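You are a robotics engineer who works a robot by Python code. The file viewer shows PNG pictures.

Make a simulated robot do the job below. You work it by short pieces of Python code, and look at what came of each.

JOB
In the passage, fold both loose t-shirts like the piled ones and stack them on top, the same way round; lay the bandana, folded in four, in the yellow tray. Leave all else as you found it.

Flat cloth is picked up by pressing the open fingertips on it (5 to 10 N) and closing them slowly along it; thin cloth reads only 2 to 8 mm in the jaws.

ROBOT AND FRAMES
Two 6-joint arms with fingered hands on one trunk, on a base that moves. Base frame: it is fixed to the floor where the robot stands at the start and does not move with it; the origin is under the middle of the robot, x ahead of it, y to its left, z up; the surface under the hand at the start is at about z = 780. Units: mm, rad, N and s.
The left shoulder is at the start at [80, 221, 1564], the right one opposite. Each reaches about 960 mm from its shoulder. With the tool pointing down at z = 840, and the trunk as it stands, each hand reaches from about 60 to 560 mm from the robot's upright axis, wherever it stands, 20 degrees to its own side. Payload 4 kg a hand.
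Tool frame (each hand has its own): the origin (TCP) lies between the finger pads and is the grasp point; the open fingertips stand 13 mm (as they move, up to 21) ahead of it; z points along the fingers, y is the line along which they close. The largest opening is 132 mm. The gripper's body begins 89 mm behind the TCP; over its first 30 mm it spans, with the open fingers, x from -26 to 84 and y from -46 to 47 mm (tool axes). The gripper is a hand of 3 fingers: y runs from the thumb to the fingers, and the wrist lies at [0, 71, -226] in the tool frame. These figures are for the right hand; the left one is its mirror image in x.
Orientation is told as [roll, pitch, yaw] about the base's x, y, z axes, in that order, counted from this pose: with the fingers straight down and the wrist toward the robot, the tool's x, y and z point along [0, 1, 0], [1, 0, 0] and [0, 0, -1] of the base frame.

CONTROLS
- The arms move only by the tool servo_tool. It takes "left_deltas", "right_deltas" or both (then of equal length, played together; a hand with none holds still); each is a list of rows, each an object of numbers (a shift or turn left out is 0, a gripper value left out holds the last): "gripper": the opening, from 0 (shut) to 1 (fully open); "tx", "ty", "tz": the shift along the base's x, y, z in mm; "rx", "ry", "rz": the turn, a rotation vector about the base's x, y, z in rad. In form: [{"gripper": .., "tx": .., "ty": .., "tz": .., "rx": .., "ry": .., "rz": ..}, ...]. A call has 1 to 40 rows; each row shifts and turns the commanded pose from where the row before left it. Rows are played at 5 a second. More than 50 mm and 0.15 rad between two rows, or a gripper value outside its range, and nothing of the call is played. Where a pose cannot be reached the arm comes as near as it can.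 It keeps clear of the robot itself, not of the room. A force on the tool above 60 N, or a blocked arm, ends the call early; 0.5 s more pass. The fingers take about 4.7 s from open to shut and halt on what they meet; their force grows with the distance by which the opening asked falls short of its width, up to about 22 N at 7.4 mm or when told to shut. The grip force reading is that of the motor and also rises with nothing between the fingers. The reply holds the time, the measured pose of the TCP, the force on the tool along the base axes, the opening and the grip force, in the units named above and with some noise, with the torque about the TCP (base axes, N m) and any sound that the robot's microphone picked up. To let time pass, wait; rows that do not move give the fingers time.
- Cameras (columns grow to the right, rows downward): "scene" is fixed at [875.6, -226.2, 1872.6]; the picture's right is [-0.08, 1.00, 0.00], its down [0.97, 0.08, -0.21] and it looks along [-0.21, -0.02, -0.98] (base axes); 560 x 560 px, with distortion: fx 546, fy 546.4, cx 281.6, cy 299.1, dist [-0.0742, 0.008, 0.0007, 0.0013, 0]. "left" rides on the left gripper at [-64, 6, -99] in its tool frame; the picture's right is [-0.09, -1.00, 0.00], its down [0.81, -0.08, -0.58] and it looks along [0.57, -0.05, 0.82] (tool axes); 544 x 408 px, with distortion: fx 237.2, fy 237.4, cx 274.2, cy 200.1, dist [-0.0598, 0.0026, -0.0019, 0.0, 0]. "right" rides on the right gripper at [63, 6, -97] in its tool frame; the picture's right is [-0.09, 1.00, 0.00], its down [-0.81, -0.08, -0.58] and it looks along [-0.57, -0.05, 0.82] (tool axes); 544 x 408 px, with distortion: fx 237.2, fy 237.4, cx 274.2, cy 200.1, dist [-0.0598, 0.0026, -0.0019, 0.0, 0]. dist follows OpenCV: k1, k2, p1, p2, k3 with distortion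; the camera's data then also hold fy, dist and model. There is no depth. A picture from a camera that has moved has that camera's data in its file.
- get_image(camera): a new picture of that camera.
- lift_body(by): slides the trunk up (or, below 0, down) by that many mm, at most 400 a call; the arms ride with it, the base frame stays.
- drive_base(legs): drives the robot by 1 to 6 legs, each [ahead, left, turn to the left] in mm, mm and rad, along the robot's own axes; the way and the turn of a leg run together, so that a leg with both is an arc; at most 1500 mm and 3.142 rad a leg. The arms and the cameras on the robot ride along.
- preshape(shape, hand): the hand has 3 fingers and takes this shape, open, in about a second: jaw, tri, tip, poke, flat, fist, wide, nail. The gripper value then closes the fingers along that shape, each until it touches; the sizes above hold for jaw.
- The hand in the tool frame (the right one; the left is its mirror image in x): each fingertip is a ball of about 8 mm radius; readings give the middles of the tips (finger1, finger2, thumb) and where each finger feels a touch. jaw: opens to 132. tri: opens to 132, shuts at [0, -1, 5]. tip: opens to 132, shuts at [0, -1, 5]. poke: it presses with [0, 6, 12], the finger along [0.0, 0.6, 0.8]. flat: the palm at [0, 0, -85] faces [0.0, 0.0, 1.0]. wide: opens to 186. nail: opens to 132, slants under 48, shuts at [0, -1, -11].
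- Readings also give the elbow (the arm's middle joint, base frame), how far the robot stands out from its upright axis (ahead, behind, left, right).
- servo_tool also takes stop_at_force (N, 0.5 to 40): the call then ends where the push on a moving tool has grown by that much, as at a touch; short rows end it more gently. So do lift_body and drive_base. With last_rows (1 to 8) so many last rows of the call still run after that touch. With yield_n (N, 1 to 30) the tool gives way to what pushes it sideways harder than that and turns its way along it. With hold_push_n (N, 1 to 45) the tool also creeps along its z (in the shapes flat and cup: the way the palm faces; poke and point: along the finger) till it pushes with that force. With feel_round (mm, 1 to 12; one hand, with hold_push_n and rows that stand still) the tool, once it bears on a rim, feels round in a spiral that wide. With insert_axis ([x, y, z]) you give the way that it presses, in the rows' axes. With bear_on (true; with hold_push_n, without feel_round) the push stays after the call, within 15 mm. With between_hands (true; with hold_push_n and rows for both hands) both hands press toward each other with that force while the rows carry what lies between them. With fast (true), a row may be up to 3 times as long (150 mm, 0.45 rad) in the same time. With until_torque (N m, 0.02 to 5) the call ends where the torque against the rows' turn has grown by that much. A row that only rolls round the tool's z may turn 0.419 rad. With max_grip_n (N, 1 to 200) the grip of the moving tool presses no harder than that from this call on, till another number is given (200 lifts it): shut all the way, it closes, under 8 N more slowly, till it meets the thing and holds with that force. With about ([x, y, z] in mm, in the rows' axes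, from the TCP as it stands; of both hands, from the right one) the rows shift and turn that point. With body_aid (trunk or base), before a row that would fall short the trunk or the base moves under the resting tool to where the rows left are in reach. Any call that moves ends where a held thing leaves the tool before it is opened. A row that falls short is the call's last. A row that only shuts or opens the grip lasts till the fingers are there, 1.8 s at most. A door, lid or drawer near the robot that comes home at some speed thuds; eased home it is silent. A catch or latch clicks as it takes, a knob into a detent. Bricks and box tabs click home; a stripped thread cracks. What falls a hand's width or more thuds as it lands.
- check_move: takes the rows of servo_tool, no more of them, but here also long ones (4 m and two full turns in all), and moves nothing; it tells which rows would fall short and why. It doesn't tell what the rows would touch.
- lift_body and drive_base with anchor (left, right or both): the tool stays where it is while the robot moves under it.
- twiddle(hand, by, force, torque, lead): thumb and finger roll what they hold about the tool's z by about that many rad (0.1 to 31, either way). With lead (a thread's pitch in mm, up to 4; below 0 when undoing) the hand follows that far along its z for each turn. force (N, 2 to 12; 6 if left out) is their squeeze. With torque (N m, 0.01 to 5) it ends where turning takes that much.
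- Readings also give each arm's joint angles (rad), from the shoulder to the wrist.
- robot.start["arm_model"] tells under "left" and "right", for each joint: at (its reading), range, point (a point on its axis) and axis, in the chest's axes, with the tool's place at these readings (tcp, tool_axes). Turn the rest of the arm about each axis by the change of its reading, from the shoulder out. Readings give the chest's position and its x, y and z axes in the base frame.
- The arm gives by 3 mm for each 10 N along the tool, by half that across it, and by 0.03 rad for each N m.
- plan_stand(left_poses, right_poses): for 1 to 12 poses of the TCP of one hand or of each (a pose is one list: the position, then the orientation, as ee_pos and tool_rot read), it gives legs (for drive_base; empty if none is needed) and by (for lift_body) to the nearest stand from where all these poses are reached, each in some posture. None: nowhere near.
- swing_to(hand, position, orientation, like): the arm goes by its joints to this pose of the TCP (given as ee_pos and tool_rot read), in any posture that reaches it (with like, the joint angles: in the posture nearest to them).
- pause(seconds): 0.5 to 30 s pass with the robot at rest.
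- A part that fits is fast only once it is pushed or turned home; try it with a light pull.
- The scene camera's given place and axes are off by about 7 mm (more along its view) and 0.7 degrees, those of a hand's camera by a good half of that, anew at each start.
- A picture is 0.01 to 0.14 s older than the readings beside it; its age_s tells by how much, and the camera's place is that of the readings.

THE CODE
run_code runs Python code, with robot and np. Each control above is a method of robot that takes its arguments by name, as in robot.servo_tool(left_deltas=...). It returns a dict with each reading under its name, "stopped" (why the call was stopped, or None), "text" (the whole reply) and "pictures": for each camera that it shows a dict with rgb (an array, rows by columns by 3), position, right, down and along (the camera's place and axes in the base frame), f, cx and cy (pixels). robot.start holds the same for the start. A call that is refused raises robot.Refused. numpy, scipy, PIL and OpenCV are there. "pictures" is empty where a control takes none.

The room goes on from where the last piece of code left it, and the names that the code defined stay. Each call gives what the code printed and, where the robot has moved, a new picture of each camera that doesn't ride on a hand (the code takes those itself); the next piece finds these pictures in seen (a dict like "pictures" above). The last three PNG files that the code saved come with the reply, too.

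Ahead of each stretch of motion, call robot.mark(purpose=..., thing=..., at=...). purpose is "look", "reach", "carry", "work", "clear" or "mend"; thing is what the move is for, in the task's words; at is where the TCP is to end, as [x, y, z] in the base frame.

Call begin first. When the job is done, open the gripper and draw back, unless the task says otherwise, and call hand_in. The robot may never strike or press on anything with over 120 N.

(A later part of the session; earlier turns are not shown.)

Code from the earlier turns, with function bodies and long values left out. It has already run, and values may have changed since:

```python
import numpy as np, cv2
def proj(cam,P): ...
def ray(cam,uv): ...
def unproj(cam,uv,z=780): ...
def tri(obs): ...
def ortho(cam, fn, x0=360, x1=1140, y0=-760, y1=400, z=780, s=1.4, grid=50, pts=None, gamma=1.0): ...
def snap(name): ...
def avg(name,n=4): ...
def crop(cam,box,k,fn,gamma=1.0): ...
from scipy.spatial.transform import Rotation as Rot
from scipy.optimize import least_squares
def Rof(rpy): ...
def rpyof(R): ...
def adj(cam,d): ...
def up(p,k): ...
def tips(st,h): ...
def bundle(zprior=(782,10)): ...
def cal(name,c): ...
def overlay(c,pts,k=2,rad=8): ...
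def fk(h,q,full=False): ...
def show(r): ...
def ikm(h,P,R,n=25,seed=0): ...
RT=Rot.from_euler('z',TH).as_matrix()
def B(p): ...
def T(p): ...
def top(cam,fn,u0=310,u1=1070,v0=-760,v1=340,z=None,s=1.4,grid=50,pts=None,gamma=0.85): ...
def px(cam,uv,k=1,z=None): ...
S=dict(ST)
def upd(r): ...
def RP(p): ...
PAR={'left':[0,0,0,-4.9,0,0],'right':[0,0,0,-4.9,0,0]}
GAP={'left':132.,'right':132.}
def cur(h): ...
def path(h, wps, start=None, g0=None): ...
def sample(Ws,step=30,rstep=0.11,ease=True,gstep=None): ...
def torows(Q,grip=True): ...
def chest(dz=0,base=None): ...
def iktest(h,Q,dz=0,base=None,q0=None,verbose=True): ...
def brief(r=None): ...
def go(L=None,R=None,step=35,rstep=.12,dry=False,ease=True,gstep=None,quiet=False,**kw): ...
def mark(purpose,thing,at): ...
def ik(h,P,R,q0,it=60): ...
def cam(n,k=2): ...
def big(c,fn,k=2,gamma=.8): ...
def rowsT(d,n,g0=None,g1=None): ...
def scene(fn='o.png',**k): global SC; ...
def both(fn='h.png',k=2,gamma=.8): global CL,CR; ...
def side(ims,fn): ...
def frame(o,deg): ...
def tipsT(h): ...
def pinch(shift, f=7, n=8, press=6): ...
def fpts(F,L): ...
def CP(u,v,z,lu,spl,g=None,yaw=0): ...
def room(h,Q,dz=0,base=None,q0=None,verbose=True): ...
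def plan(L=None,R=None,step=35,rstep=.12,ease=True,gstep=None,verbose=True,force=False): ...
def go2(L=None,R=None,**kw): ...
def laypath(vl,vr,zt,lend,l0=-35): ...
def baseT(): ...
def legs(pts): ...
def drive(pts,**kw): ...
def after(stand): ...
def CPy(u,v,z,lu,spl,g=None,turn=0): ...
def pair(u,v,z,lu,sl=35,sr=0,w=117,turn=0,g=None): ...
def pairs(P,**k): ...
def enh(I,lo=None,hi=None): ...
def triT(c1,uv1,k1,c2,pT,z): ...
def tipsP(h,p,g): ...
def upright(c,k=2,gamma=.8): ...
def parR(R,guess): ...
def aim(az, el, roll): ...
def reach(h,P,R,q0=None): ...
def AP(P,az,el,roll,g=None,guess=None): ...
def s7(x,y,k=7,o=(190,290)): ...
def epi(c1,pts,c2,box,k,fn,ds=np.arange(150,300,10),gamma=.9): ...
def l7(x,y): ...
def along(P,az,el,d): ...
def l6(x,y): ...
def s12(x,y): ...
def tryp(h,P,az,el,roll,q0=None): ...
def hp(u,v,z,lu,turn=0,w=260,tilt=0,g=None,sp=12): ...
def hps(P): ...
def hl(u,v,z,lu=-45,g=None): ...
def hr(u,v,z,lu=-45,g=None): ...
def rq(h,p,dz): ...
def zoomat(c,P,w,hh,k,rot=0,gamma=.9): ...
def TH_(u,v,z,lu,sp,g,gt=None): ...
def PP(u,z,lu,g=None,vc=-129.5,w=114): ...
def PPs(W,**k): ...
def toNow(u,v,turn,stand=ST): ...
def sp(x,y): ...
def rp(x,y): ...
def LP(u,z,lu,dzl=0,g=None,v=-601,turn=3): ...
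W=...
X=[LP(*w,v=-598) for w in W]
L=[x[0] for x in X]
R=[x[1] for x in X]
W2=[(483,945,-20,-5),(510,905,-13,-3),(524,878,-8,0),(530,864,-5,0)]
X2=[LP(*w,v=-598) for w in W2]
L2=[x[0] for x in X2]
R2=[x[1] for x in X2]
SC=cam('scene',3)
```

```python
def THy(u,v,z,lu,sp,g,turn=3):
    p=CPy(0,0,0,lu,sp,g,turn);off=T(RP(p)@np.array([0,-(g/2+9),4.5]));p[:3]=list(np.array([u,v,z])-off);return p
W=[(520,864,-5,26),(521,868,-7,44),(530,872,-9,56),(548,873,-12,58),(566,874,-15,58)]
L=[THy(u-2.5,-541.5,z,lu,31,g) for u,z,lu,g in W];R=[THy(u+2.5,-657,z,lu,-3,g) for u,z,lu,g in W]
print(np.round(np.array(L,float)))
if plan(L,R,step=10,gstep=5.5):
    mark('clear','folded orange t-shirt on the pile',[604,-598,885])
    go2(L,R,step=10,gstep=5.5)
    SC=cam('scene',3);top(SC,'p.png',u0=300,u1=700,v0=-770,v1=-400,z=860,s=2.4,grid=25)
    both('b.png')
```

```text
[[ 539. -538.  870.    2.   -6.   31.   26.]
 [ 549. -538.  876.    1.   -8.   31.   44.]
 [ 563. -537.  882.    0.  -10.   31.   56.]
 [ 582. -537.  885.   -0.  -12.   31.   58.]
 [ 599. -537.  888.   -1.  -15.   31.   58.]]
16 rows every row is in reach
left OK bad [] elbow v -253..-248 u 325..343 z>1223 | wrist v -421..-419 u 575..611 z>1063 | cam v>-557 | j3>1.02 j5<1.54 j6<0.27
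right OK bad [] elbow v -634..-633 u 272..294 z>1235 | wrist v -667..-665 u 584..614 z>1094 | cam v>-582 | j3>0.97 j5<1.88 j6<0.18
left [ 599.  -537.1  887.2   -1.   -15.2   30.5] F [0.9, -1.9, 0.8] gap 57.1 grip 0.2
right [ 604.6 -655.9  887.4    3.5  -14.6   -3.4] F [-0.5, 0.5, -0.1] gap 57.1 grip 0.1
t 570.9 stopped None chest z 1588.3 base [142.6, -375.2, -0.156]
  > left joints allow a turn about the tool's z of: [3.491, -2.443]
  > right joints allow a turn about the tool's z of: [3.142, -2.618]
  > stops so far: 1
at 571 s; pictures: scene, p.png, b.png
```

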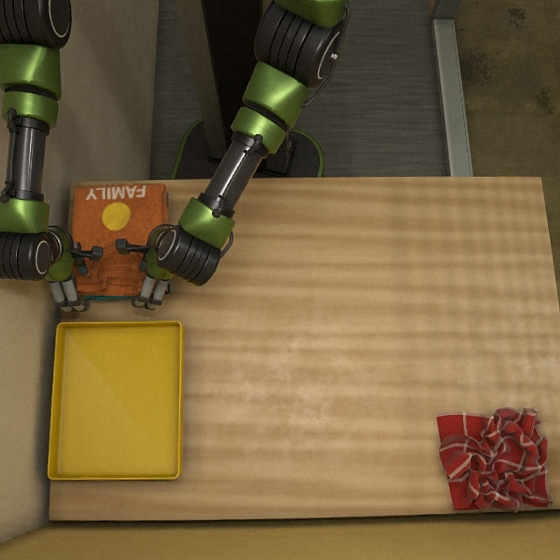

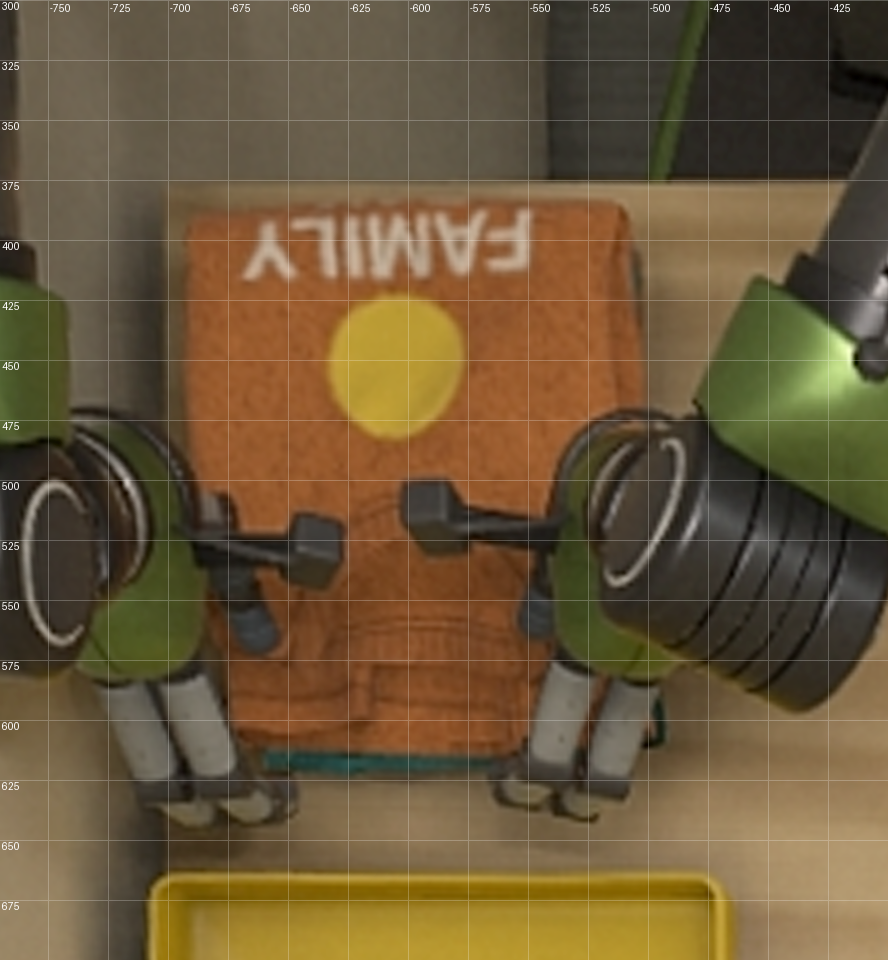

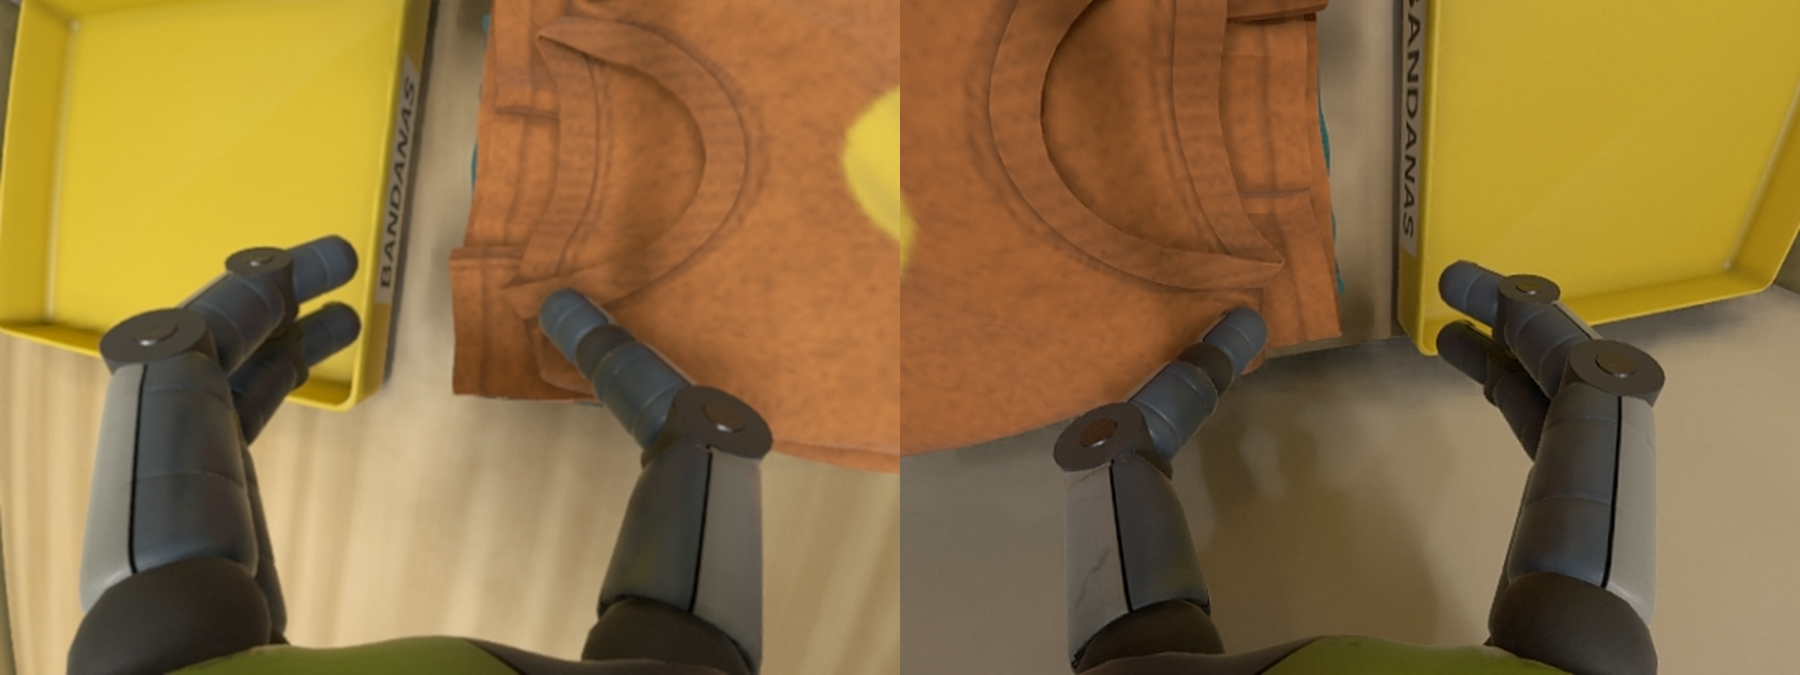

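```python
print(cur('left').round(1),cur('right').round(1),GAP,baseT())
SC=cam('scene',12)
top(SC,'s.png',u0=800,u1=1060,v0=-10,v1=280,z=790,s=4.5,grid=25,gamma=.7)
```

```text
[ 599.  -537.1  887.2   -1.   -15.2   30.5] [ 604.6 -655.9  887.4    3.5  -14.6   -3.4] {'left': np.float64(58.0), 'right': np.float64(58.0)} [ 110.03  -386.009  -13.838]
at 571 s; pictures: s.png
```

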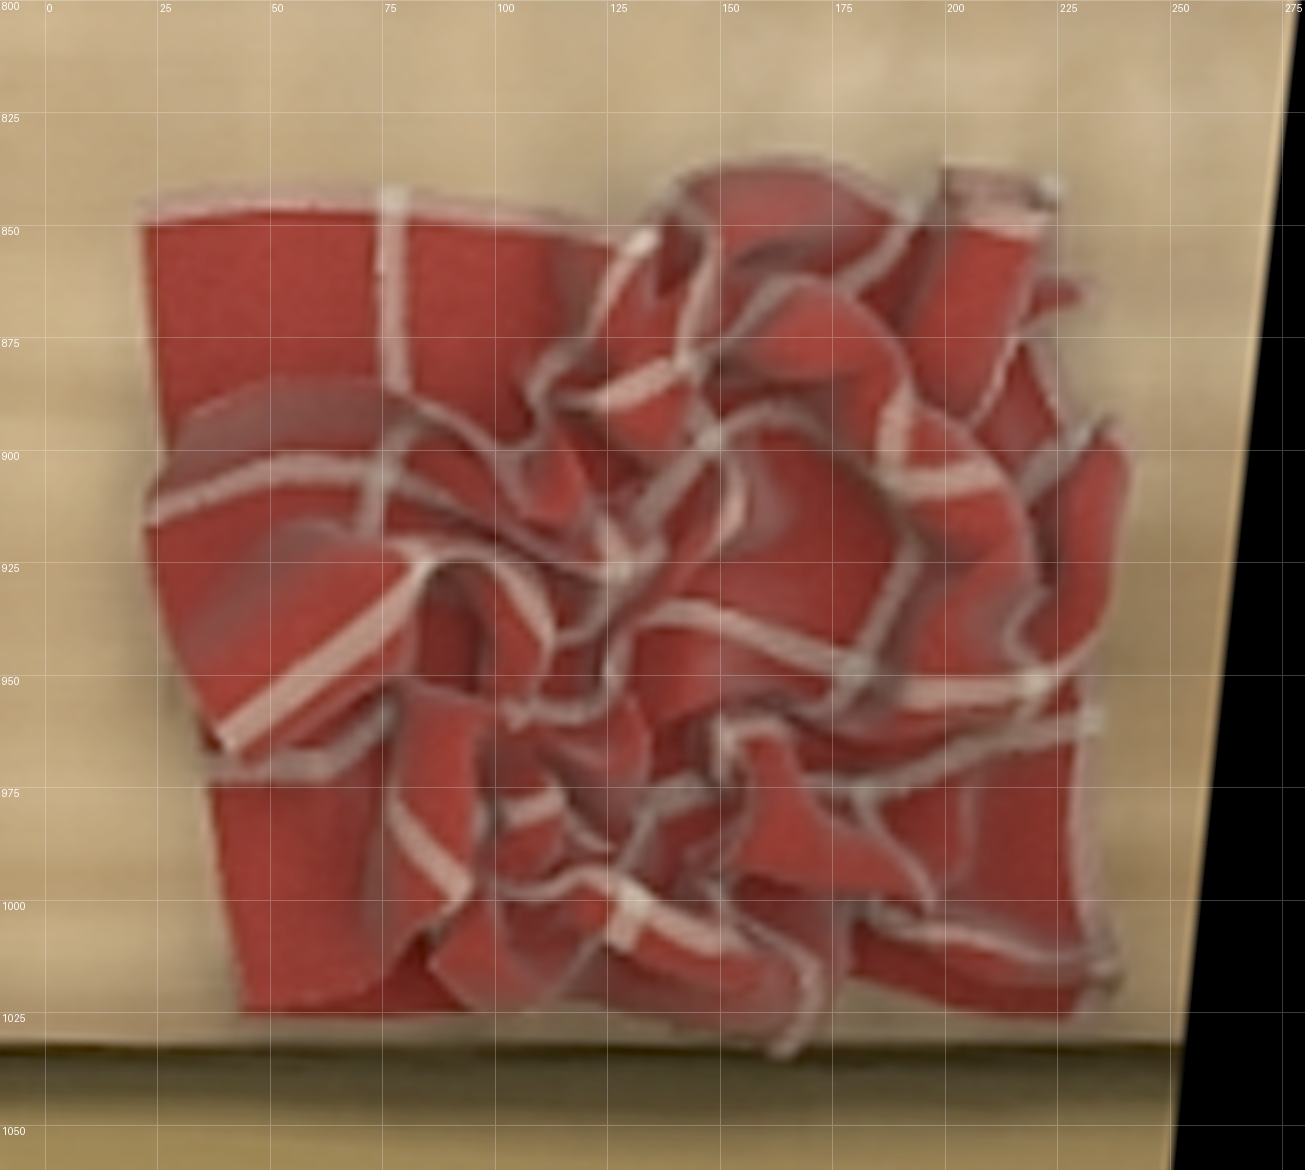

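```python
def bs(st):
    p=B(np.array([st[0],st[1],0.]));return (p[0],p[1],np.radians(st[2]+4.9))
def rq2(h,p,cz,st,full=False):
    C,A=chest(cz-S['chest position'][2],bs(st))
    for q0 in([0,0,0,1.0,0,-1.3,0],[0,0,0,1.0,0,-1.3,2.2],[0,0,0,1.0,0,-1.3,-2.2],S[h+'_joint angles']):
        q,e,er=ik(h,A.T@(B(p[:3])-C),A.T@RP(p),np.array(q0,float),120)
        if e<1 and er<.01:
            pts=fk(h,q,True)[2];E=T(C+A@pts[3]);W=T(C+A@pts[5])
            if full: return q,E,W
            return '%.2f/%.2f/%.2f E%s'%(q[3],q[5],q[6],E.round().astype(int).tolist())
    return None if full else '-'
print(S['left_joint angles'],S['right_joint angles'])
print([ (j['range']) for j in robot.start['arm_model']['left']['joints']] if 'joints' in robot.start['arm_model']['left'] else robot.start['arm_model']['left'].keys())
C,A=chest();print(T(C),[T(C+A@x).round() for x in fk('left',np.array(S['left_joint angles']),True)[2]])
print([k for k in S if 'stand' in k or 'out' in k]); print(S['text'][-900:])
for st in ((45,0,0),(45,10,4),(35,10,8)):
  for cz in (1300,1220,1150):
    print(st,cz)
    print('  R',[(y,lu,rq2('right',[858,33,795,y,lu,0],cz,st)) for y,lu in((-135,0),(-135,-6),(-135,-12))])
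    print('  L',[(y,lu,rq2('left',[850,212,800,y,lu,0],cz,st)) for y,lu in((-90,-8),(-90,-16),(-110,-5),(-60,-20))])
```

```text
[-0.316, 0.215, 0.0, 1.058, 0.625, -1.468, 0.225] [-0.147, 0.333, 0.0, 0.984, -0.031, -1.758, -0.173]
dict_keys(['at', 'range', 'point', 'axis', 'slides', 'tcp', 'tool_axes'])
[ 114.133 -386.16  1588.3  ] [array([ 242., -190., 1690.]), array([ 242., -190., 1586.]), array([ 263., -203., 1476.]), array([ 342., -252., 1228.]), array([ 421., -302., 1160.]), array([ 609., -420., 1092.]), array([ 580., -449., 1035.])]
['stands out', "left joints allow a turn about the tool's z of", "right joints allow a turn about the tool's z of", 'right hand out of reach, approached as far as the arm can', 'left hand out of reach, approached as far as the arm can']
rque: [0.0, 0.0, 0.0]
left_finger_gap: 131.9
left_gripper_force: 0.1
left_shape: jaw
left_fingertips: [[-11.7, 74.1, 4.9], [12.0, 73.0, 3.9], [-0.3, -74.5, 3.7]]
left_joint angles: [-0.134, 0.52, 0.0, 0.798, 0.094, -2.009, 0.145]
left_elbow: [297.0, 191.0, 1257.0]
right_ee_pos: [558.5, -234.4, 911.3]
right_tool_rot: [0.0, 0.002, -0.002]
right_contact_force: [0.0, 0.0, 0.0]
right_ft_torque: [0.0, 0.0, 0.0]
right_finger_gap: 131.9
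right_gripper_force: 0.0
right_shape: jaw
right_fingertips: [[12.6, 73.9, 4.7], [-12.5, 73.8, 5.5], [-0.3, -74.4, 3.8]]
right_joint angles: [0.024, 0.55, 0.0, 0.75, -0.017, -1.997, -0.024]
right_elbow: [307.9, -226.0, 1264.0]
trunk travel left (down, up): [-816.0, 24.0]
robot x, y, heading: [-6.4, -2.3, -0.003]
stands out: [680.0, 290.0, 300.0, 290.0]
chest position: [2.9, -0.2, 1566.0]
chest axes: [[1.0, 0.0, -0.0018], [0.0, 1.0, 0.0001], [0.0018, -0.0001, 1.0]]
(45, 0, 0) 1300
  R [(-135, 0, '-'), (-135, -6, '-'), (-135, -12, '-')]
  L [(-90, -8, '-'), (-90, -16, '0.36/-1.29/-1.15 E[464, 182, 1126]'), (-110, -5, '-'), (-60, -20, '-')]
(45, 0, 0) 1220
  R [(-135, 0, '-'), (-135, -6, '0.50/-0.84/2.48 E[459, -117, 1063]'), (-135, -12, '0.74/-0.85/2.49 E[435, -122, 1017]')]
  L [(-90, -8, '0.36/-1.48/-1.33 E[483, 181, 1091]'), (-90, -16, '0.79/-1.53/-1.37 E[446, 184, 1015]'), (-110, -5, '0.61/-1.38/-1.72 E[465, 185, 1048]'), (-60, -20, '0.62/-1.71/-0.89 E[465, 187, 1046]')]
(45, 0, 0) 1150
  R [(-135, 0, '0.40/-1.00/2.54 E[479, -115, 1048]'), (-135, -6, '0.73/-1.05/2.57 E[457, -118, 987]'), (-135, -12, '0.91/-1.03/2.56 E[438, -121, 953]')]
  L [(-90, -8, '0.65/-1.67/-1.50 E[477, 182, 1005]'), (-90, -16, '0.93/-1.66/-1.49 E[452, 183, 954]'), (-110, -5, '0.79/-1.53/-1.84 E[467, 185, 981]'), (-60, -20, '0.80/-1.87/-1.00 E[467, 187, 980]')]
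(45, 10, 4) 1300
  R [(-135, 0, '-'), (-135, -6, '-'), (-135, -12, '0.61/-0.68/2.37 E[441, -114, 1080]')]
  L [(-90, -8, '-'), (-90, -16, '-'), (-110, -5, '-'), (-60, -20, '-')]
(45, 10, 4) 1220
  R [(-135, 0, '0.47/-0.94/2.49 E[480, -109, 1071]'), (-135, -6, '0.75/-0.97/2.51 E[454, -113, 1020]'), (-135, -12, '0.91/-0.93/2.51 E[433, -116, 989]')]
  L [(-90, -8, '-'), (-90, -16, '0.58/-1.47/-1.29 E[449, 190, 1049]'), (-110, -5, '-'), (-60, -20, '-')]
(45, 10, 4) 1150
  R [(-135, 0, '0.71/-1.15/2.59 E[478, -109, 994]'), (-135, -6, '0.90/-1.14/2.58 E[459, -112, 958]'), (-135, -12, '1.05/-1.10/2.57 E[441, -114, 930]')]
  L [(-90, -8, '0.27/-1.53/-1.35 E[481, 188, 1073]'), (-90, -16, '0.78/-1.62/-1.43 E[449, 190, 980]'), (-110, -5, '0.59/-1.47/-1.77 E[465, 191, 1016]'), (-60, -20, '0.60/-1.80/-0.93 E[465, 194, 1014]')]
(35, 10, 8) 1300
  R [(-135, 0, '-'), (-135, -6, '0.42/-0.71/2.35 E[468, -106, 1115]'), (-135, -12, '0.69/-0.72/2.38 E[437, -111, 1068]')]
  L [(-90, -8, '-'), (-90, -16, '-'), (-110, -5, '-'), (-60, -20, '-')]
(35, 10, 8) 1220
  R [(-135, 0, '0.58/-1.00/2.51 E[477, -106, 1052]'), (-135, -6, '0.81/-1.00/2.52 E[453, -110, 1010]'), (-135, -12, '0.96/-0.95/2.50 E[433, -113, 982]')]
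  L [(-90, -8, '-'), (-90, -16, '-'), (-110, -5, '-'), (-60, -20, '-')]
(35, 10, 8) 1150
  R [(-135, 0, '0.77/-1.18/2.59 E[478, -106, 983]'), (-135, -6, '0.95/-1.16/2.58 E[459, -108, 950]'), (-135, -12, '1.09/-1.12/2.57 E[441, -110, 923]')]
  L [(-90, -8, '-'), (-90, -16, '0.40/-1.47/-1.30 E[448, 191, 1047]'), (-110, -5, '-'), (-60, -20, '-')]
at 571 s; pictures: none, as the robot has not moved
```

```python
SB=(44,0,1)
print([(y,lu,rq2('right',[858,33,795,y,lu,0],1188,SB)) for y,lu in((-135,0),(-135,-3),(-135,-6))])
print([(y,lu,rq2('left',[850,212,800,y,lu,0],1188,SB)) for y,lu in((-90,-8),(-90,-12),(-100,-8))])
def poseNow(p,stand,dz=0):
    u,v,t=toNow(p[0],p[1],0,stand)
    R=RT@Rot.from_euler('z',np.radians(t)).as_matrix()@RT.T@RP(p)
    a=least_squares(lambda a:Rot.from_matrix(RP([0,0,0,*a])@R.T).as_rotvec(),[p[3]+t,p[4],p[5]]).x
    return [u,v,p[2]+dz,*a,p[6]]
Lt=[790,205,900,-90,-12,0,30];Rt=[790,10,900,-135,-6,0,30]
print(rq2('left',Lt,1188,SB),rq2('right',Rt,1188,SB))
Ln=poseNow(Lt,SB,400);Rn=poseNow(Rt,SB,400);print(np.round(Ln),np.round(Rn))
L=[[602,-532,925,-3,-19,29,56],[660,-470,1030,-40,-24,18,48],[770,-410,1170,-80,-18,8,38],Ln]
R=[[606,-652,925,0,-19,-3,56],[650,-625,1030,-55,-22,-2,48],[745,-585,1170,-112,-12,0,38],Rn]
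print(plan(L,R,step=45,rstep=.14))
```

```text
[(-135, 0, '0.21/-0.86/2.47 E[486, -113, 1100]'), (-135, -3, '0.53/-0.96/2.52 E[468, -116, 1043]'), (-135, -6, '0.67/-0.97/2.54 E[456, -118, 1017]')]
[(-90, -8, '0.45/-1.55/-1.39 E[479, 182, 1060]'), (-90, -12, '0.68/-1.58/-1.42 E[461, 183, 1019]'), (-100, -8, '0.64/-1.51/-1.59 E[465, 184, 1026]')]
1.25/-1.91/-1.70 E[435, 179, 974] 1.32/-1.43/2.69 E[424, -129, 962]
[ 884. -379. 1300. -105.  -12.    3.   30.] [ 834. -567. 1300. -150.   -6.    2.   30.]
23 rows left hand would fall short: row 11, 12, 13, 14, 15, 16, 17, 18, 19, 20, 21, 22 (row 11: joint 5 at its end (1 is at the shoulder); short by 10.0 mm and 0.035 rad; another posture of the arm reaches the last pose; with body_aid the robot looks for a place from which the rows are in reach)
left OK bad [(11, 6, np.float64(0.03)), (12, 14, np.float64(0.06)), (13, 20, np.float64(0.09)), (14, 23, np.float64(0.1)), (15, 23, np.float64(0.1)), (16, 21, np.float64(0.1)), (17, 18, np.float64(0.08)), (18, 12, np.float64(0.06)), (19, 6, np.float64(0.03))] elbow v -313..-237 u 313..532 z>1219 | wrist v -450..-420 u 597..820 z>1092 | cam v>-556 | j3>1.06 j5<2.01 j6<1.69
right ROOM! bad [] elbow v -639..-608 u 258..442 z>1230 | wrist v -691..-597 u 598..750 z>1123 | cam v>-637 | j3>0.98 j5<1.95 j6<2.69
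False
at 571 s; pictures: scene
```

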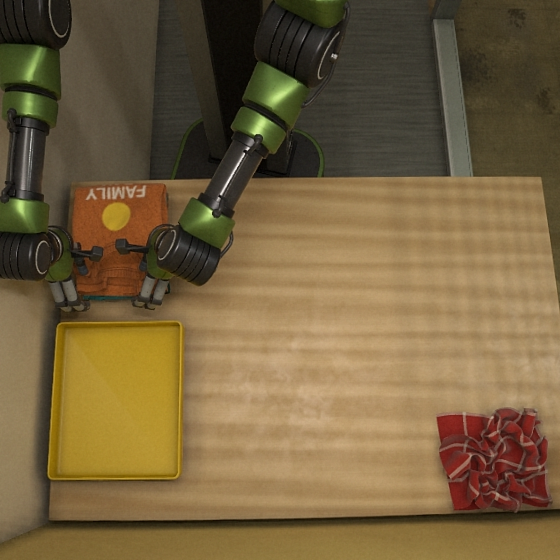

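```python
Lt=[795,205,900,-90,-17,0,30];Ln=poseNow(Lt,SB,400)
L=[[603,-530,925,-3,-21,29,56],[690,-450,1030,-40,-34,18,48],[805,-400,1170,-82,-30,8,38],Ln]
R=[[606,-648,925,0,-20,-2,56],[665,-595,1030,-50,-27,1,48],[760,-570,1170,-110,-14,3,38],Rn]
if plan(L,R,step=45,rstep=.14):
    mark('reach','bandana, its two near corners',[858,33,900])
    go2(L,R,step=45,rstep=.14)
    print(after((38,-296,0)),after(SB))
    SC=cam('scene',3);top(SC,'p.png',u0=300,u1=700,v0=-770,v1=-400,z=860,s=2.4,grid=25)
```

```text
23 rows every row is in reach
left OK bad [] elbow v -310..-228 u 298..522 z>1215 | wrist v -439..-419 u 582..806 z>1092 | cam v>-556 | j3>1.06 j5<1.91 j6<1.65
right OK bad [] elbow v -634..-608 u 247..442 z>1226 | wrist v -665..-597 u 590..750 z>1123 | cam v>-637 | j3>0.98 j5<1.89 j6<2.69
left [ 889.1 -379.6 1299.7 -104.8  -16.5    4.2] F [-0.1, -1.3, 1.3] gap 29.2 grip 0.2
right [ 833.6 -567.4 1299.5 -150.    -5.5    2. ] F [0.1, 0.2, -0.9] gap 29.9 grip 0.0
t 576.8 stopped None chest z 1588.3 base [142.6, -375.2, -0.156]
  > left joints allow a turn about the tool's z of: [1.396, -0.175]
  > right joints allow a turn about the tool's z of: [0.175, -1.745]
  > stops so far: 1
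{'left elbow': array([ 418., -124., 1361.]), 'left tcp': array([ 793., -103., 1300.]), 'right elbow': array([ 412., -431., 1363.]), 'right tcp': array([ 784., -299., 1300.])} {'left elbow': array([ 421.,  179., 1361.]), 'left tcp': array([ 795.,  206., 1300.]), 'right elbow': array([ 420., -129., 1363.]), 'right tcp': array([ 790.,   10., 1300.])}
at 577 s; pictures: scene, p.png
```

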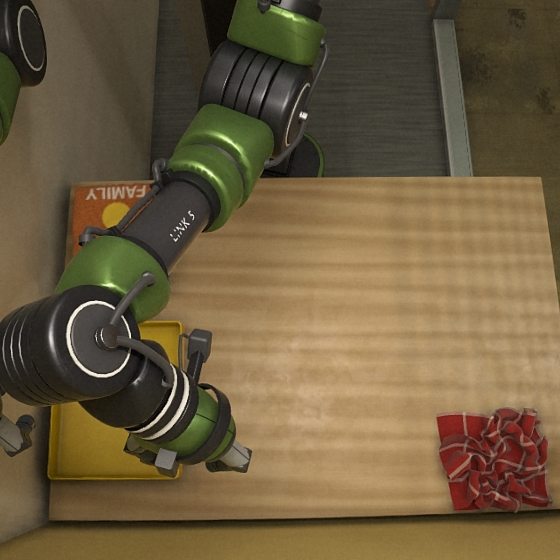

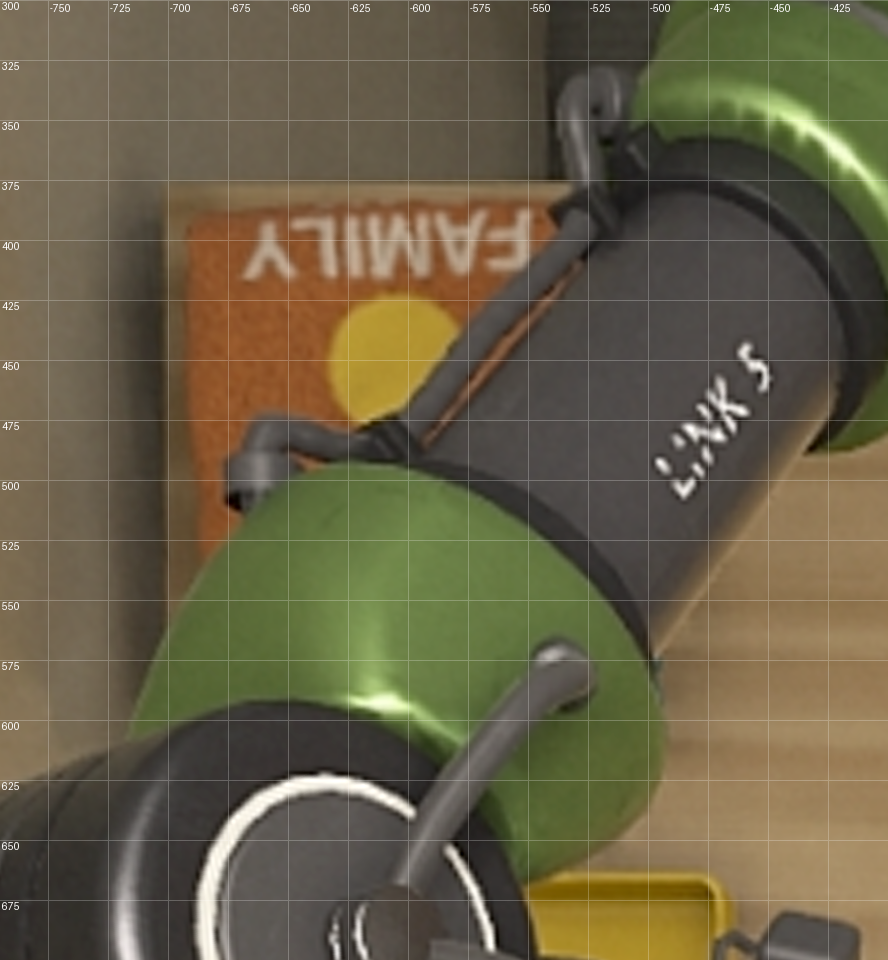

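```python
drive([(38,-296,0),SB])
print(T(S['left_elbow']).round(),T(S['right_elbow']).round())
SC=cam('scene',3);top(SC,'p.png',u0=300,u1=700,v0=-770,v1=-400,z=860,s=2.4,grid=25)
both('b.png')
```

```text
left [ 795.7  202.8 1300.2  -90.   -17.     0.1] F [0.5, -1.4, 1.4] gap 29.2 grip 0.1
right [ 789.6    7.7 1300.2 -135.2   -5.9    0.4] F [0.5, 0.8, -0.9] gap 29.9 grip 0.1
t 580.6 stopped None chest z 1588.4 base [47.6, 6.9, 0.097]
  > stops so far: 1
base (table frame) [48.   2.8  0.7]
[ 422.  178. 1361.] [ 420. -130. 1363.]
at 581 s; pictures: scene, p.png, b.png
```

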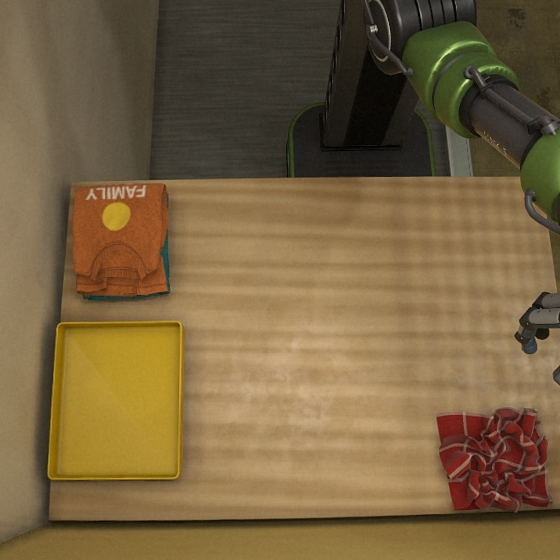

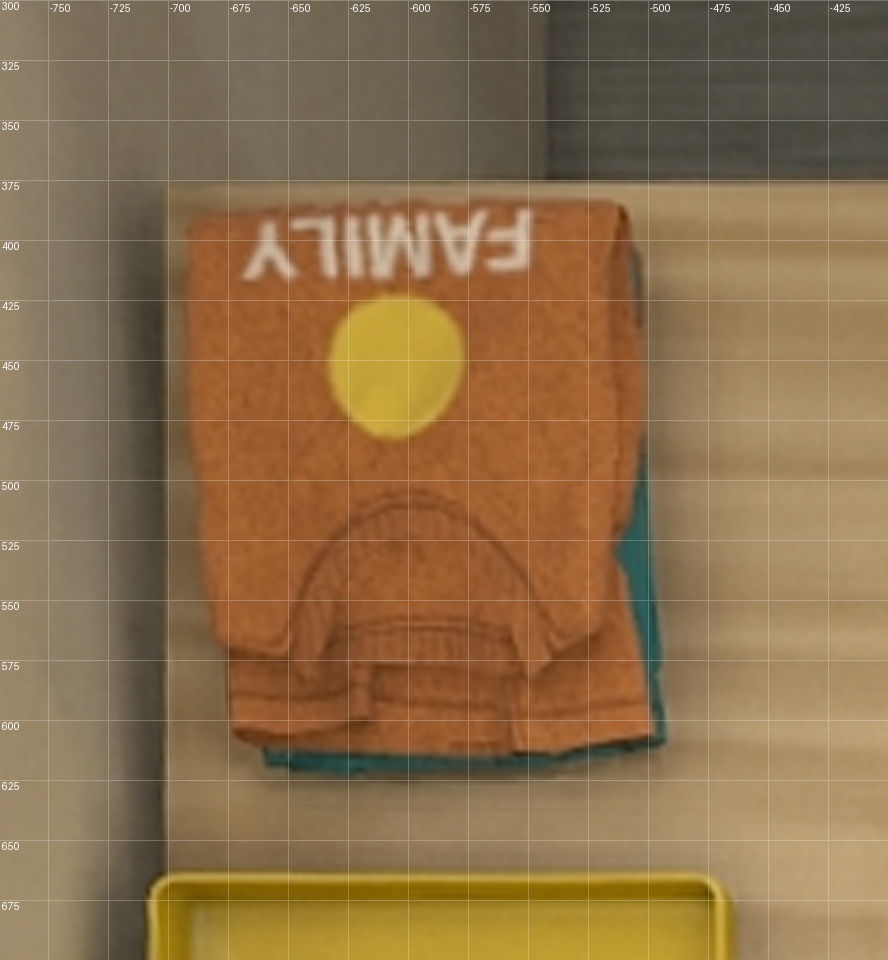

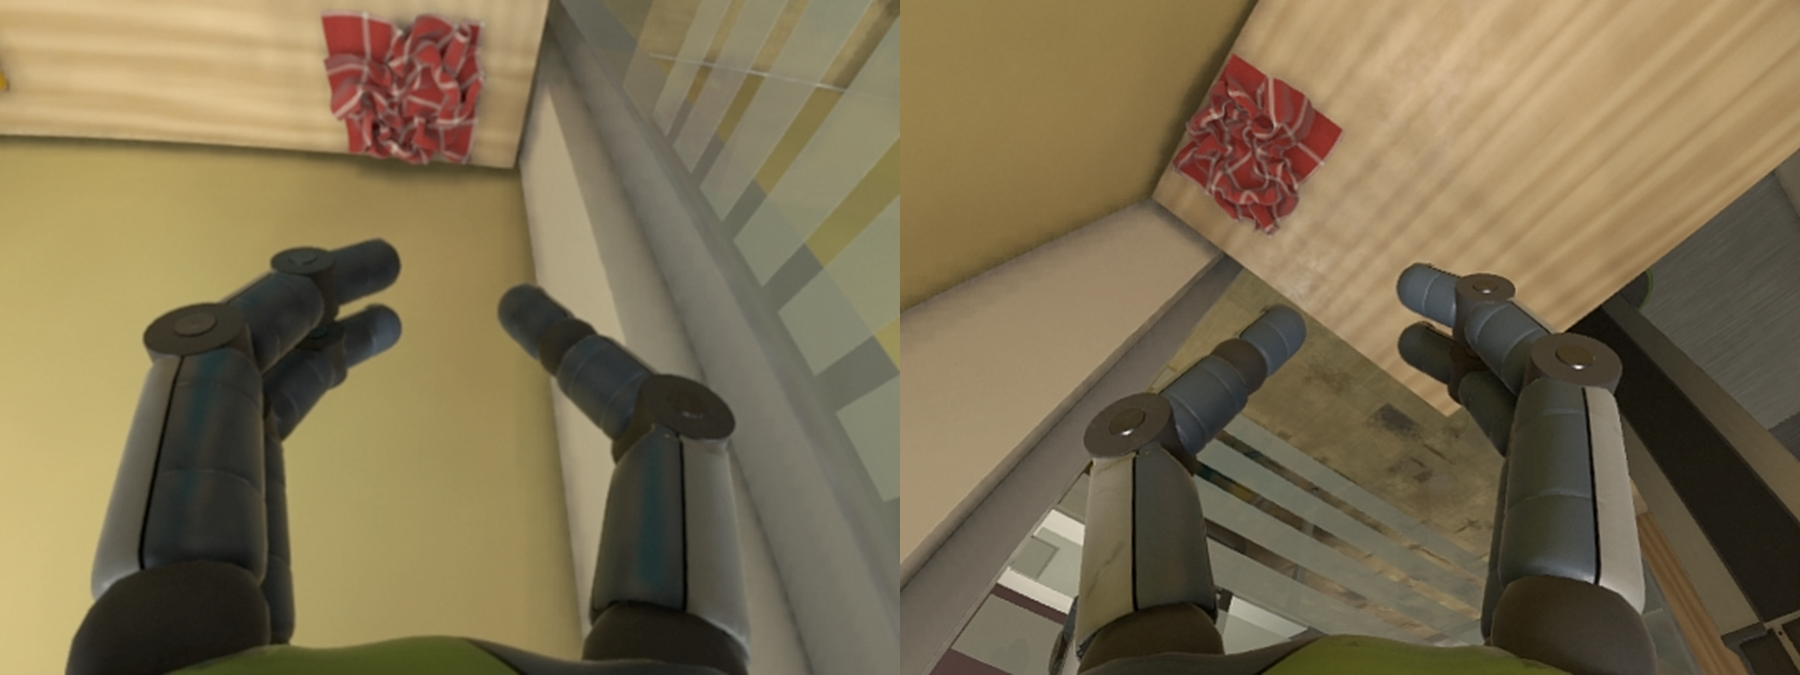

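```python
r=upd(robot.lift_body(by=-400))
for h in('left','right'): PAR[h]=list(cur(h))
brief(r)
both('b.png')
SC=cam('scene',8)
CL=cam('left',6);CR=cam('right',6)
side([zoomat(CL,[850,200,800],70,60,6,0,.7),zoomat(CR,[850,60,790],70,60,6,0,.7)],'z.png')
```

```text
left [795.9 203.7 900.8 -90.  -17.    0.1] F [0.4, -1.3, 1.7] gap 29.2 grip 0.0
right [ 789.4    7.9  900.5 -135.2   -5.9    0.5] F [0.1, 0.4, -0.5] gap 29.9 grip 0.1
t 586.2 stopped None chest z 1188.7 base [47.6, 6.8, 0.097]
  > stops so far: 1
at 586 s; pictures: scene, b.png, z.png
```

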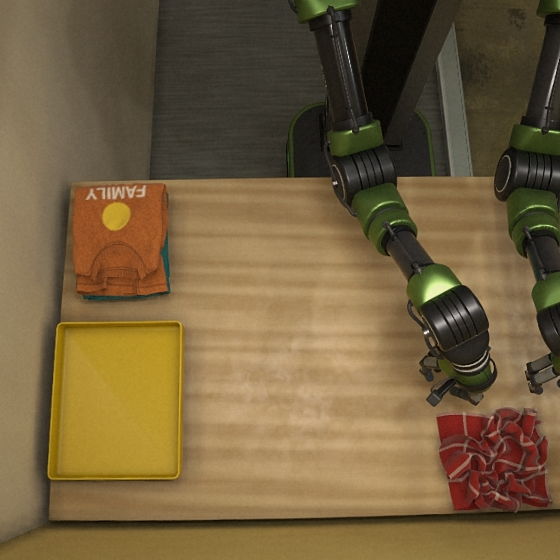

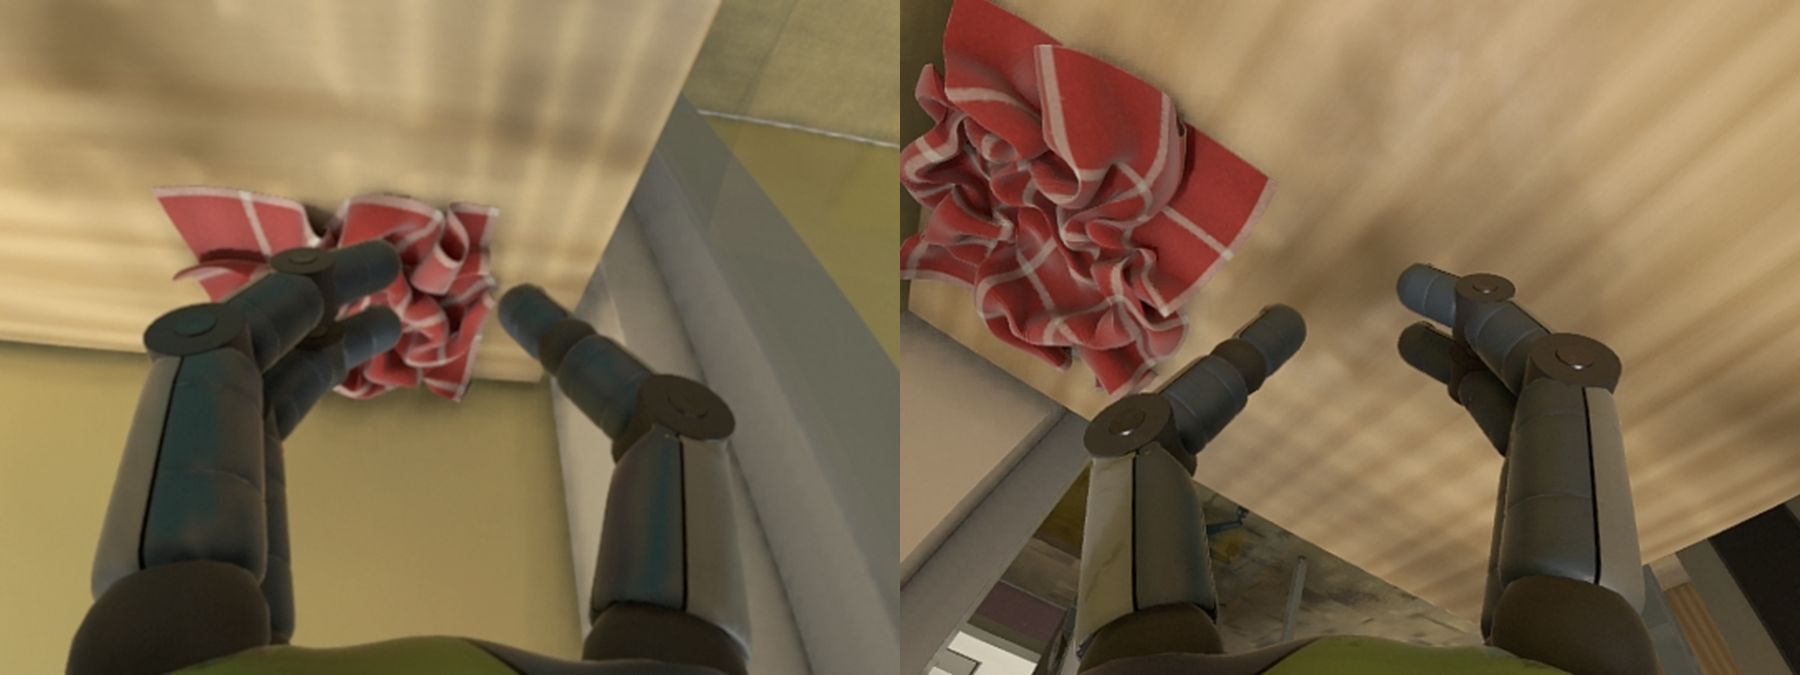

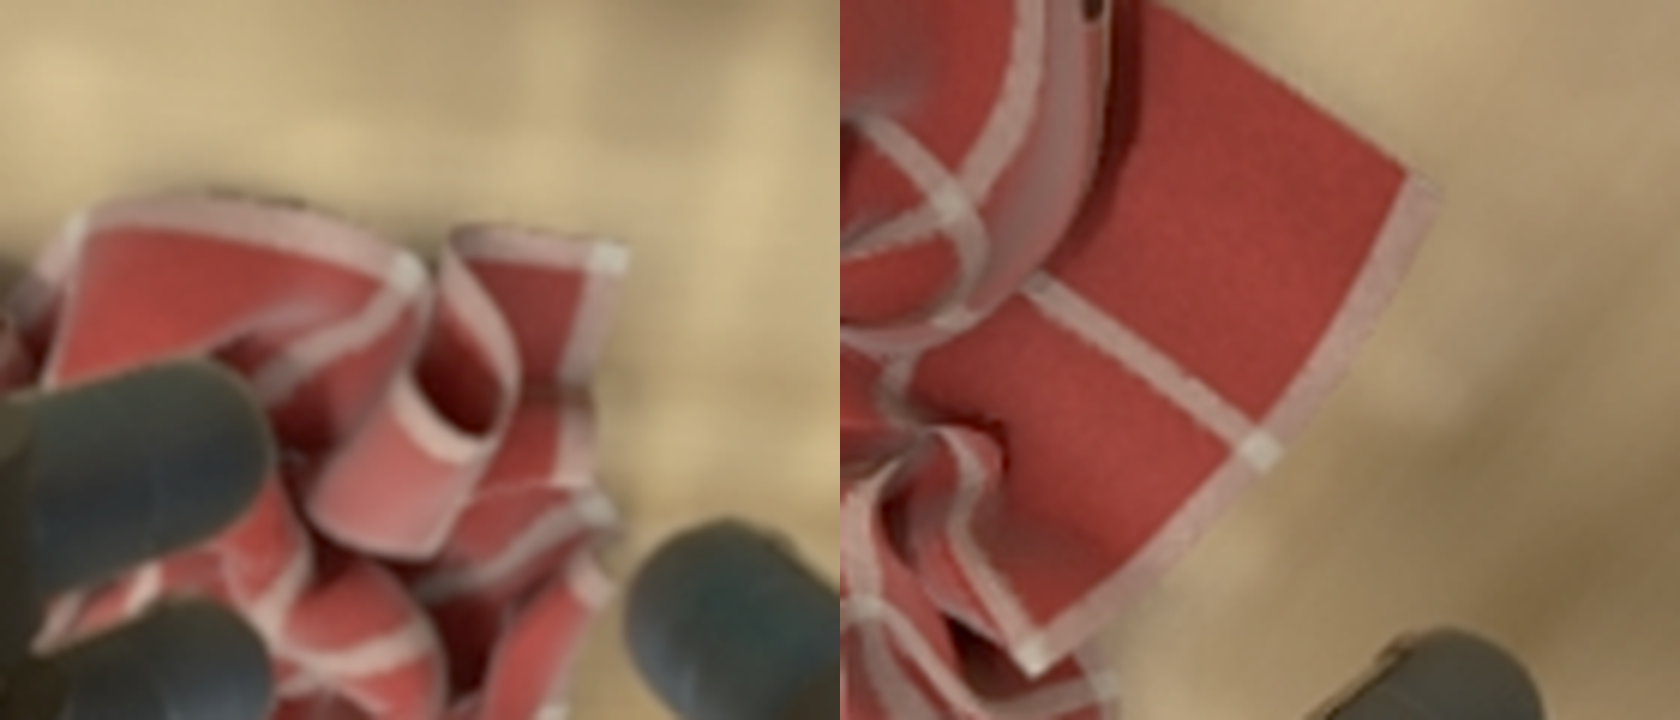

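```python
qL=proj(CL,B([850,200,800]));oL=np.array([int(qL[0]-70),int(qL[1]-60)])
qR=proj(CR,B([850,60,790]));oR=np.array([int(qR[0]-70),int(qR[1]-60)])
lp=lambda x,y: oL+up((x,y),6)
rp=lambda x,y: oR+up((x-840,y),6)
sp=lambda u,v: proj(SC,B([u,v,790]))
for nm,a,b in (('cornerL',(610,260),(842,223)),('loop top',(470,452),(849,213)),('cross192',(403,272),(847,191.5)),('edge200',(455,238),(838,200)),('left cross',(593,508),(896,231))):
    P,e=tri([(CL,lp(*a)),(SC,sp(*b))]);print(nm,T(P).round(1),np.round(e,1),'on table:',px(CL,lp(*a),1,783).round(1))
for nm,a in (('cornerR white',(1442,198)),('cornerR red',(1408,175)),('cross',(1258,452)),('right edge',(1200,30))):
    print(nm,px(CR,rp(*a),1,783).round(1))
k=900/544
print('R corner by left cam',px(CL,(154,187),k,783).round(1),px(CL,(246,195),k,783).round(1))
P,e=tri([(CL,up((246,195),k)),(CR,rp(1258,452))]);print(T(P),e)
P,e=tri([(CL,up((154,187),k)),(CR,rp(1442,198))]);print(T(P),e)
side([crop(CL,(250,105,320,200),12,None,.7),crop(CR,(100,170,190,250),9,None,.7)],'z.png')
```

```text
cornerL [841.9 228.7 778.3] [0.1 0.1] on table: [838.7 228.1 783. ]
loop top [850.4 204.8 815.1] [3.5 3.5] on table: [882.4 209.6 783. ]
cross192 [846.8 195.4 780.5] [0.3 0.3] on table: [844.7 195.2 783. ]
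edge200 [837.8 203.2 782.6] [0.2 0.2] on table: [837.4 203.1 783. ]
left cross [896.2 235.  780.8] [0.5 0.5] on table: [893.8 234.1 783. ]
cornerR white [843.1  22.  783. ]
cornerR red [849.2  22.6 783. ]
cross [844.1  77.4 783. ]
right edge [885.3  25.7 783. ]
R corner by left cam [841.   29.8 783. ] [841.9  84.3 783. ]
[845.171  80.901 777.49 ] [np.float64(0.6078821464257086), np.float64(0.6078821464256315)]
[844.408  24.324 776.913] [np.float64(0.8213435011441459), np.float64(0.821343501144076)]
at 586 s; pictures: z.png
```

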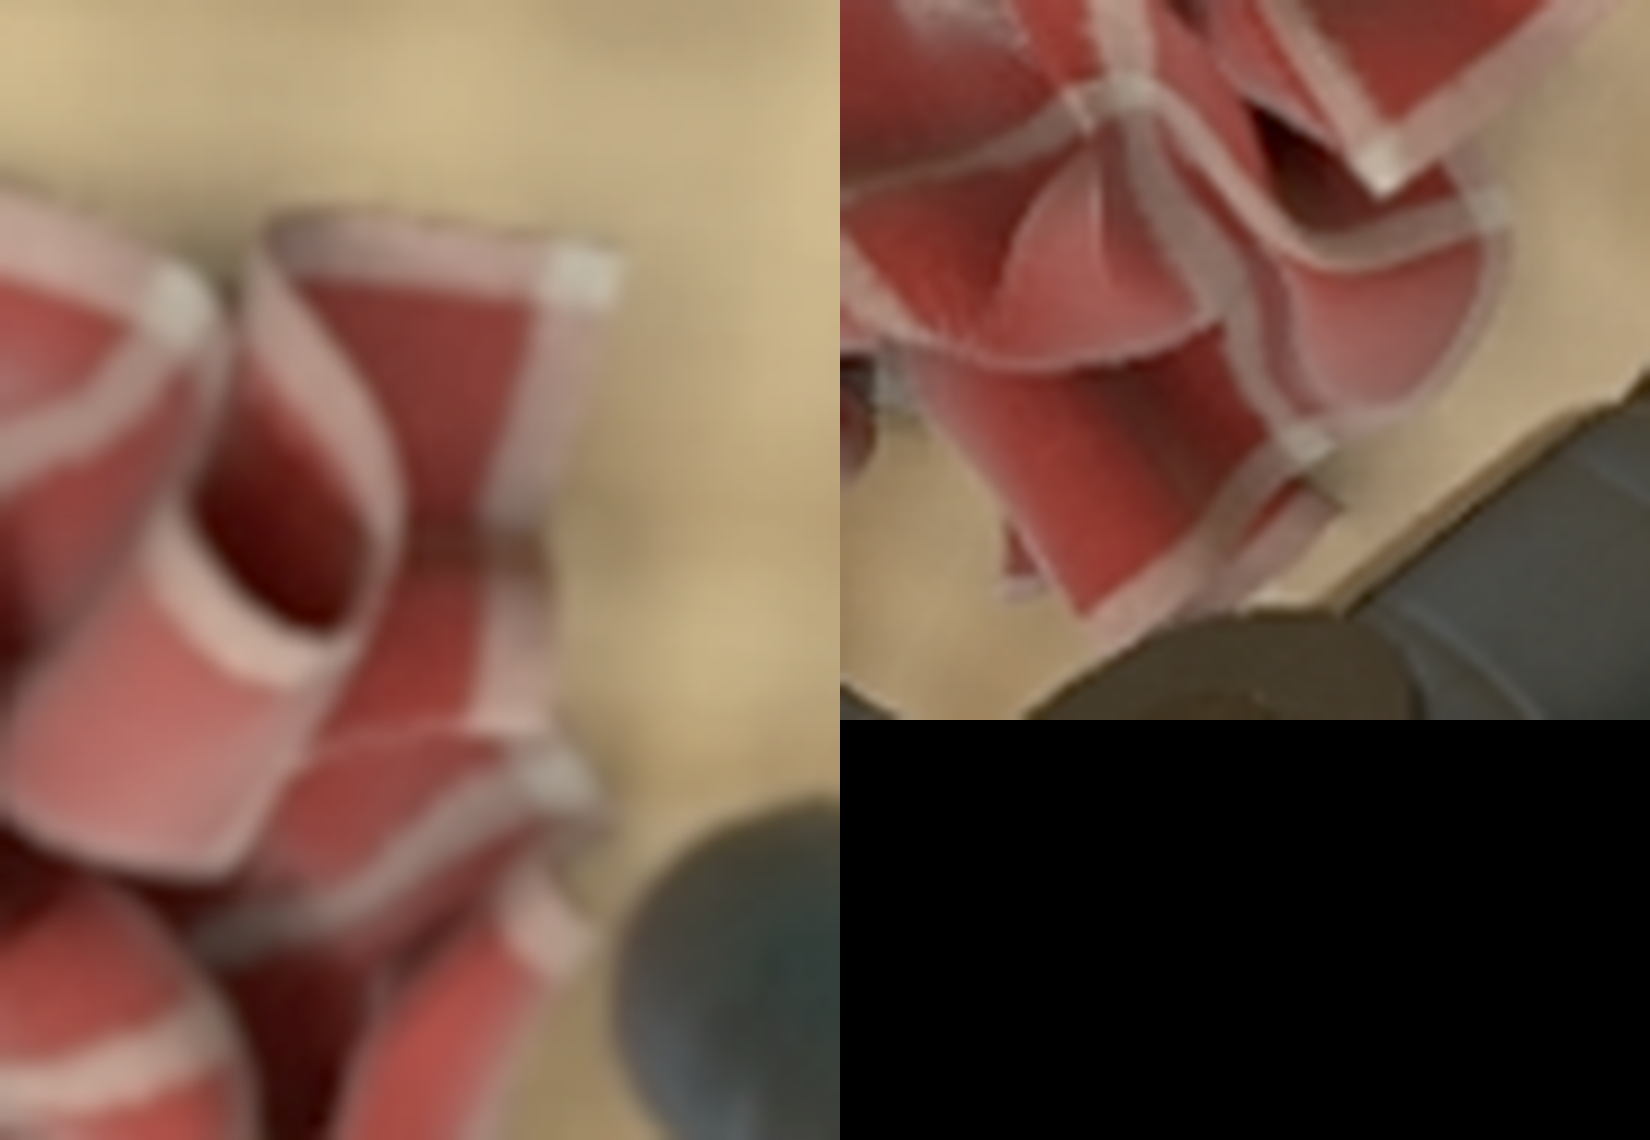

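```python
def atThumb(P,yaw,lu,lv,g):
    p=[0,0,0,yaw,lu,lv,g];off=T(RP(p)@np.array([0,-(g/2+9),4.5]));p[:3]=list(np.array(P,float)-off);return p
Lh=atThumb((843,224,805),-90,-8,24,40);print(np.round(Lh))
Rh=[861,41,808,-133,-2,0,26]
L=[[815,204,868,-90,-13,10,35],[838,202,838,-90,-9,21,40],Lh]
R=[[820,18,865,-134,-5,0,28],[850,32,828,-133,-3,0,26],Rh]
if plan(L,R,step=22):
    go2(L,R,step=20)
    both('b.png')
    CL=cam('left',5);CR=cam('right',5)
    side([crop(CL,(215,120,365,260),6,None,.7),crop(CR,(200,110,350,250),6,None,.7)],'z.png')
    print(tipsT('left'),tipsT('right'))
```

```text
[842. 199. 821. -90.  -8.  24.  40.]
8 rows every row is in reach
left OK bad [] elbow v 178..224 u 424..466 z>965 | wrist v 133..226 u 730..809 z>1054 | cam v>198 | j3>0.70 j5<1.86 j6<1.65
right OK bad [(8, 3, np.float64(0.0))] elbow v -130..-110 u 422..483 z>967 | wrist v -40..-12 u 716..802 z>1032 | cam v>-52 | j3>0.16 j5<1.42 j6<2.69
left [841.1 199.2 819.4 -90.   -8.   23.9] F [0.7, -0.9, 0.4] gap 37.4 grip 0.0
right [ 860.6   41.   807.9 -132.9   -2.3    0.1] F [0.2, 0.2, -0.3] gap 26.2 grip 0.1
t 588.6 stopped None chest z 1191.5 base [47.6, 6.8, 0.097]
  > left joints allow a turn about the tool's z of: [1.396, -0.349]
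  > right joints allow a turn about the tool's z of: [0.175, 0.0]
  > stops so far: 1
[[828.507 172.394 823.939]
 [852.934 171.997 825.543]
 [842.883 223.153 803.464]] [[855.216  17.488 803.317]
 [838.121  33.563 801.816]
 [875.484  57.353 803.867]]
at 589 s; pictures: scene, b.png, z.png
```

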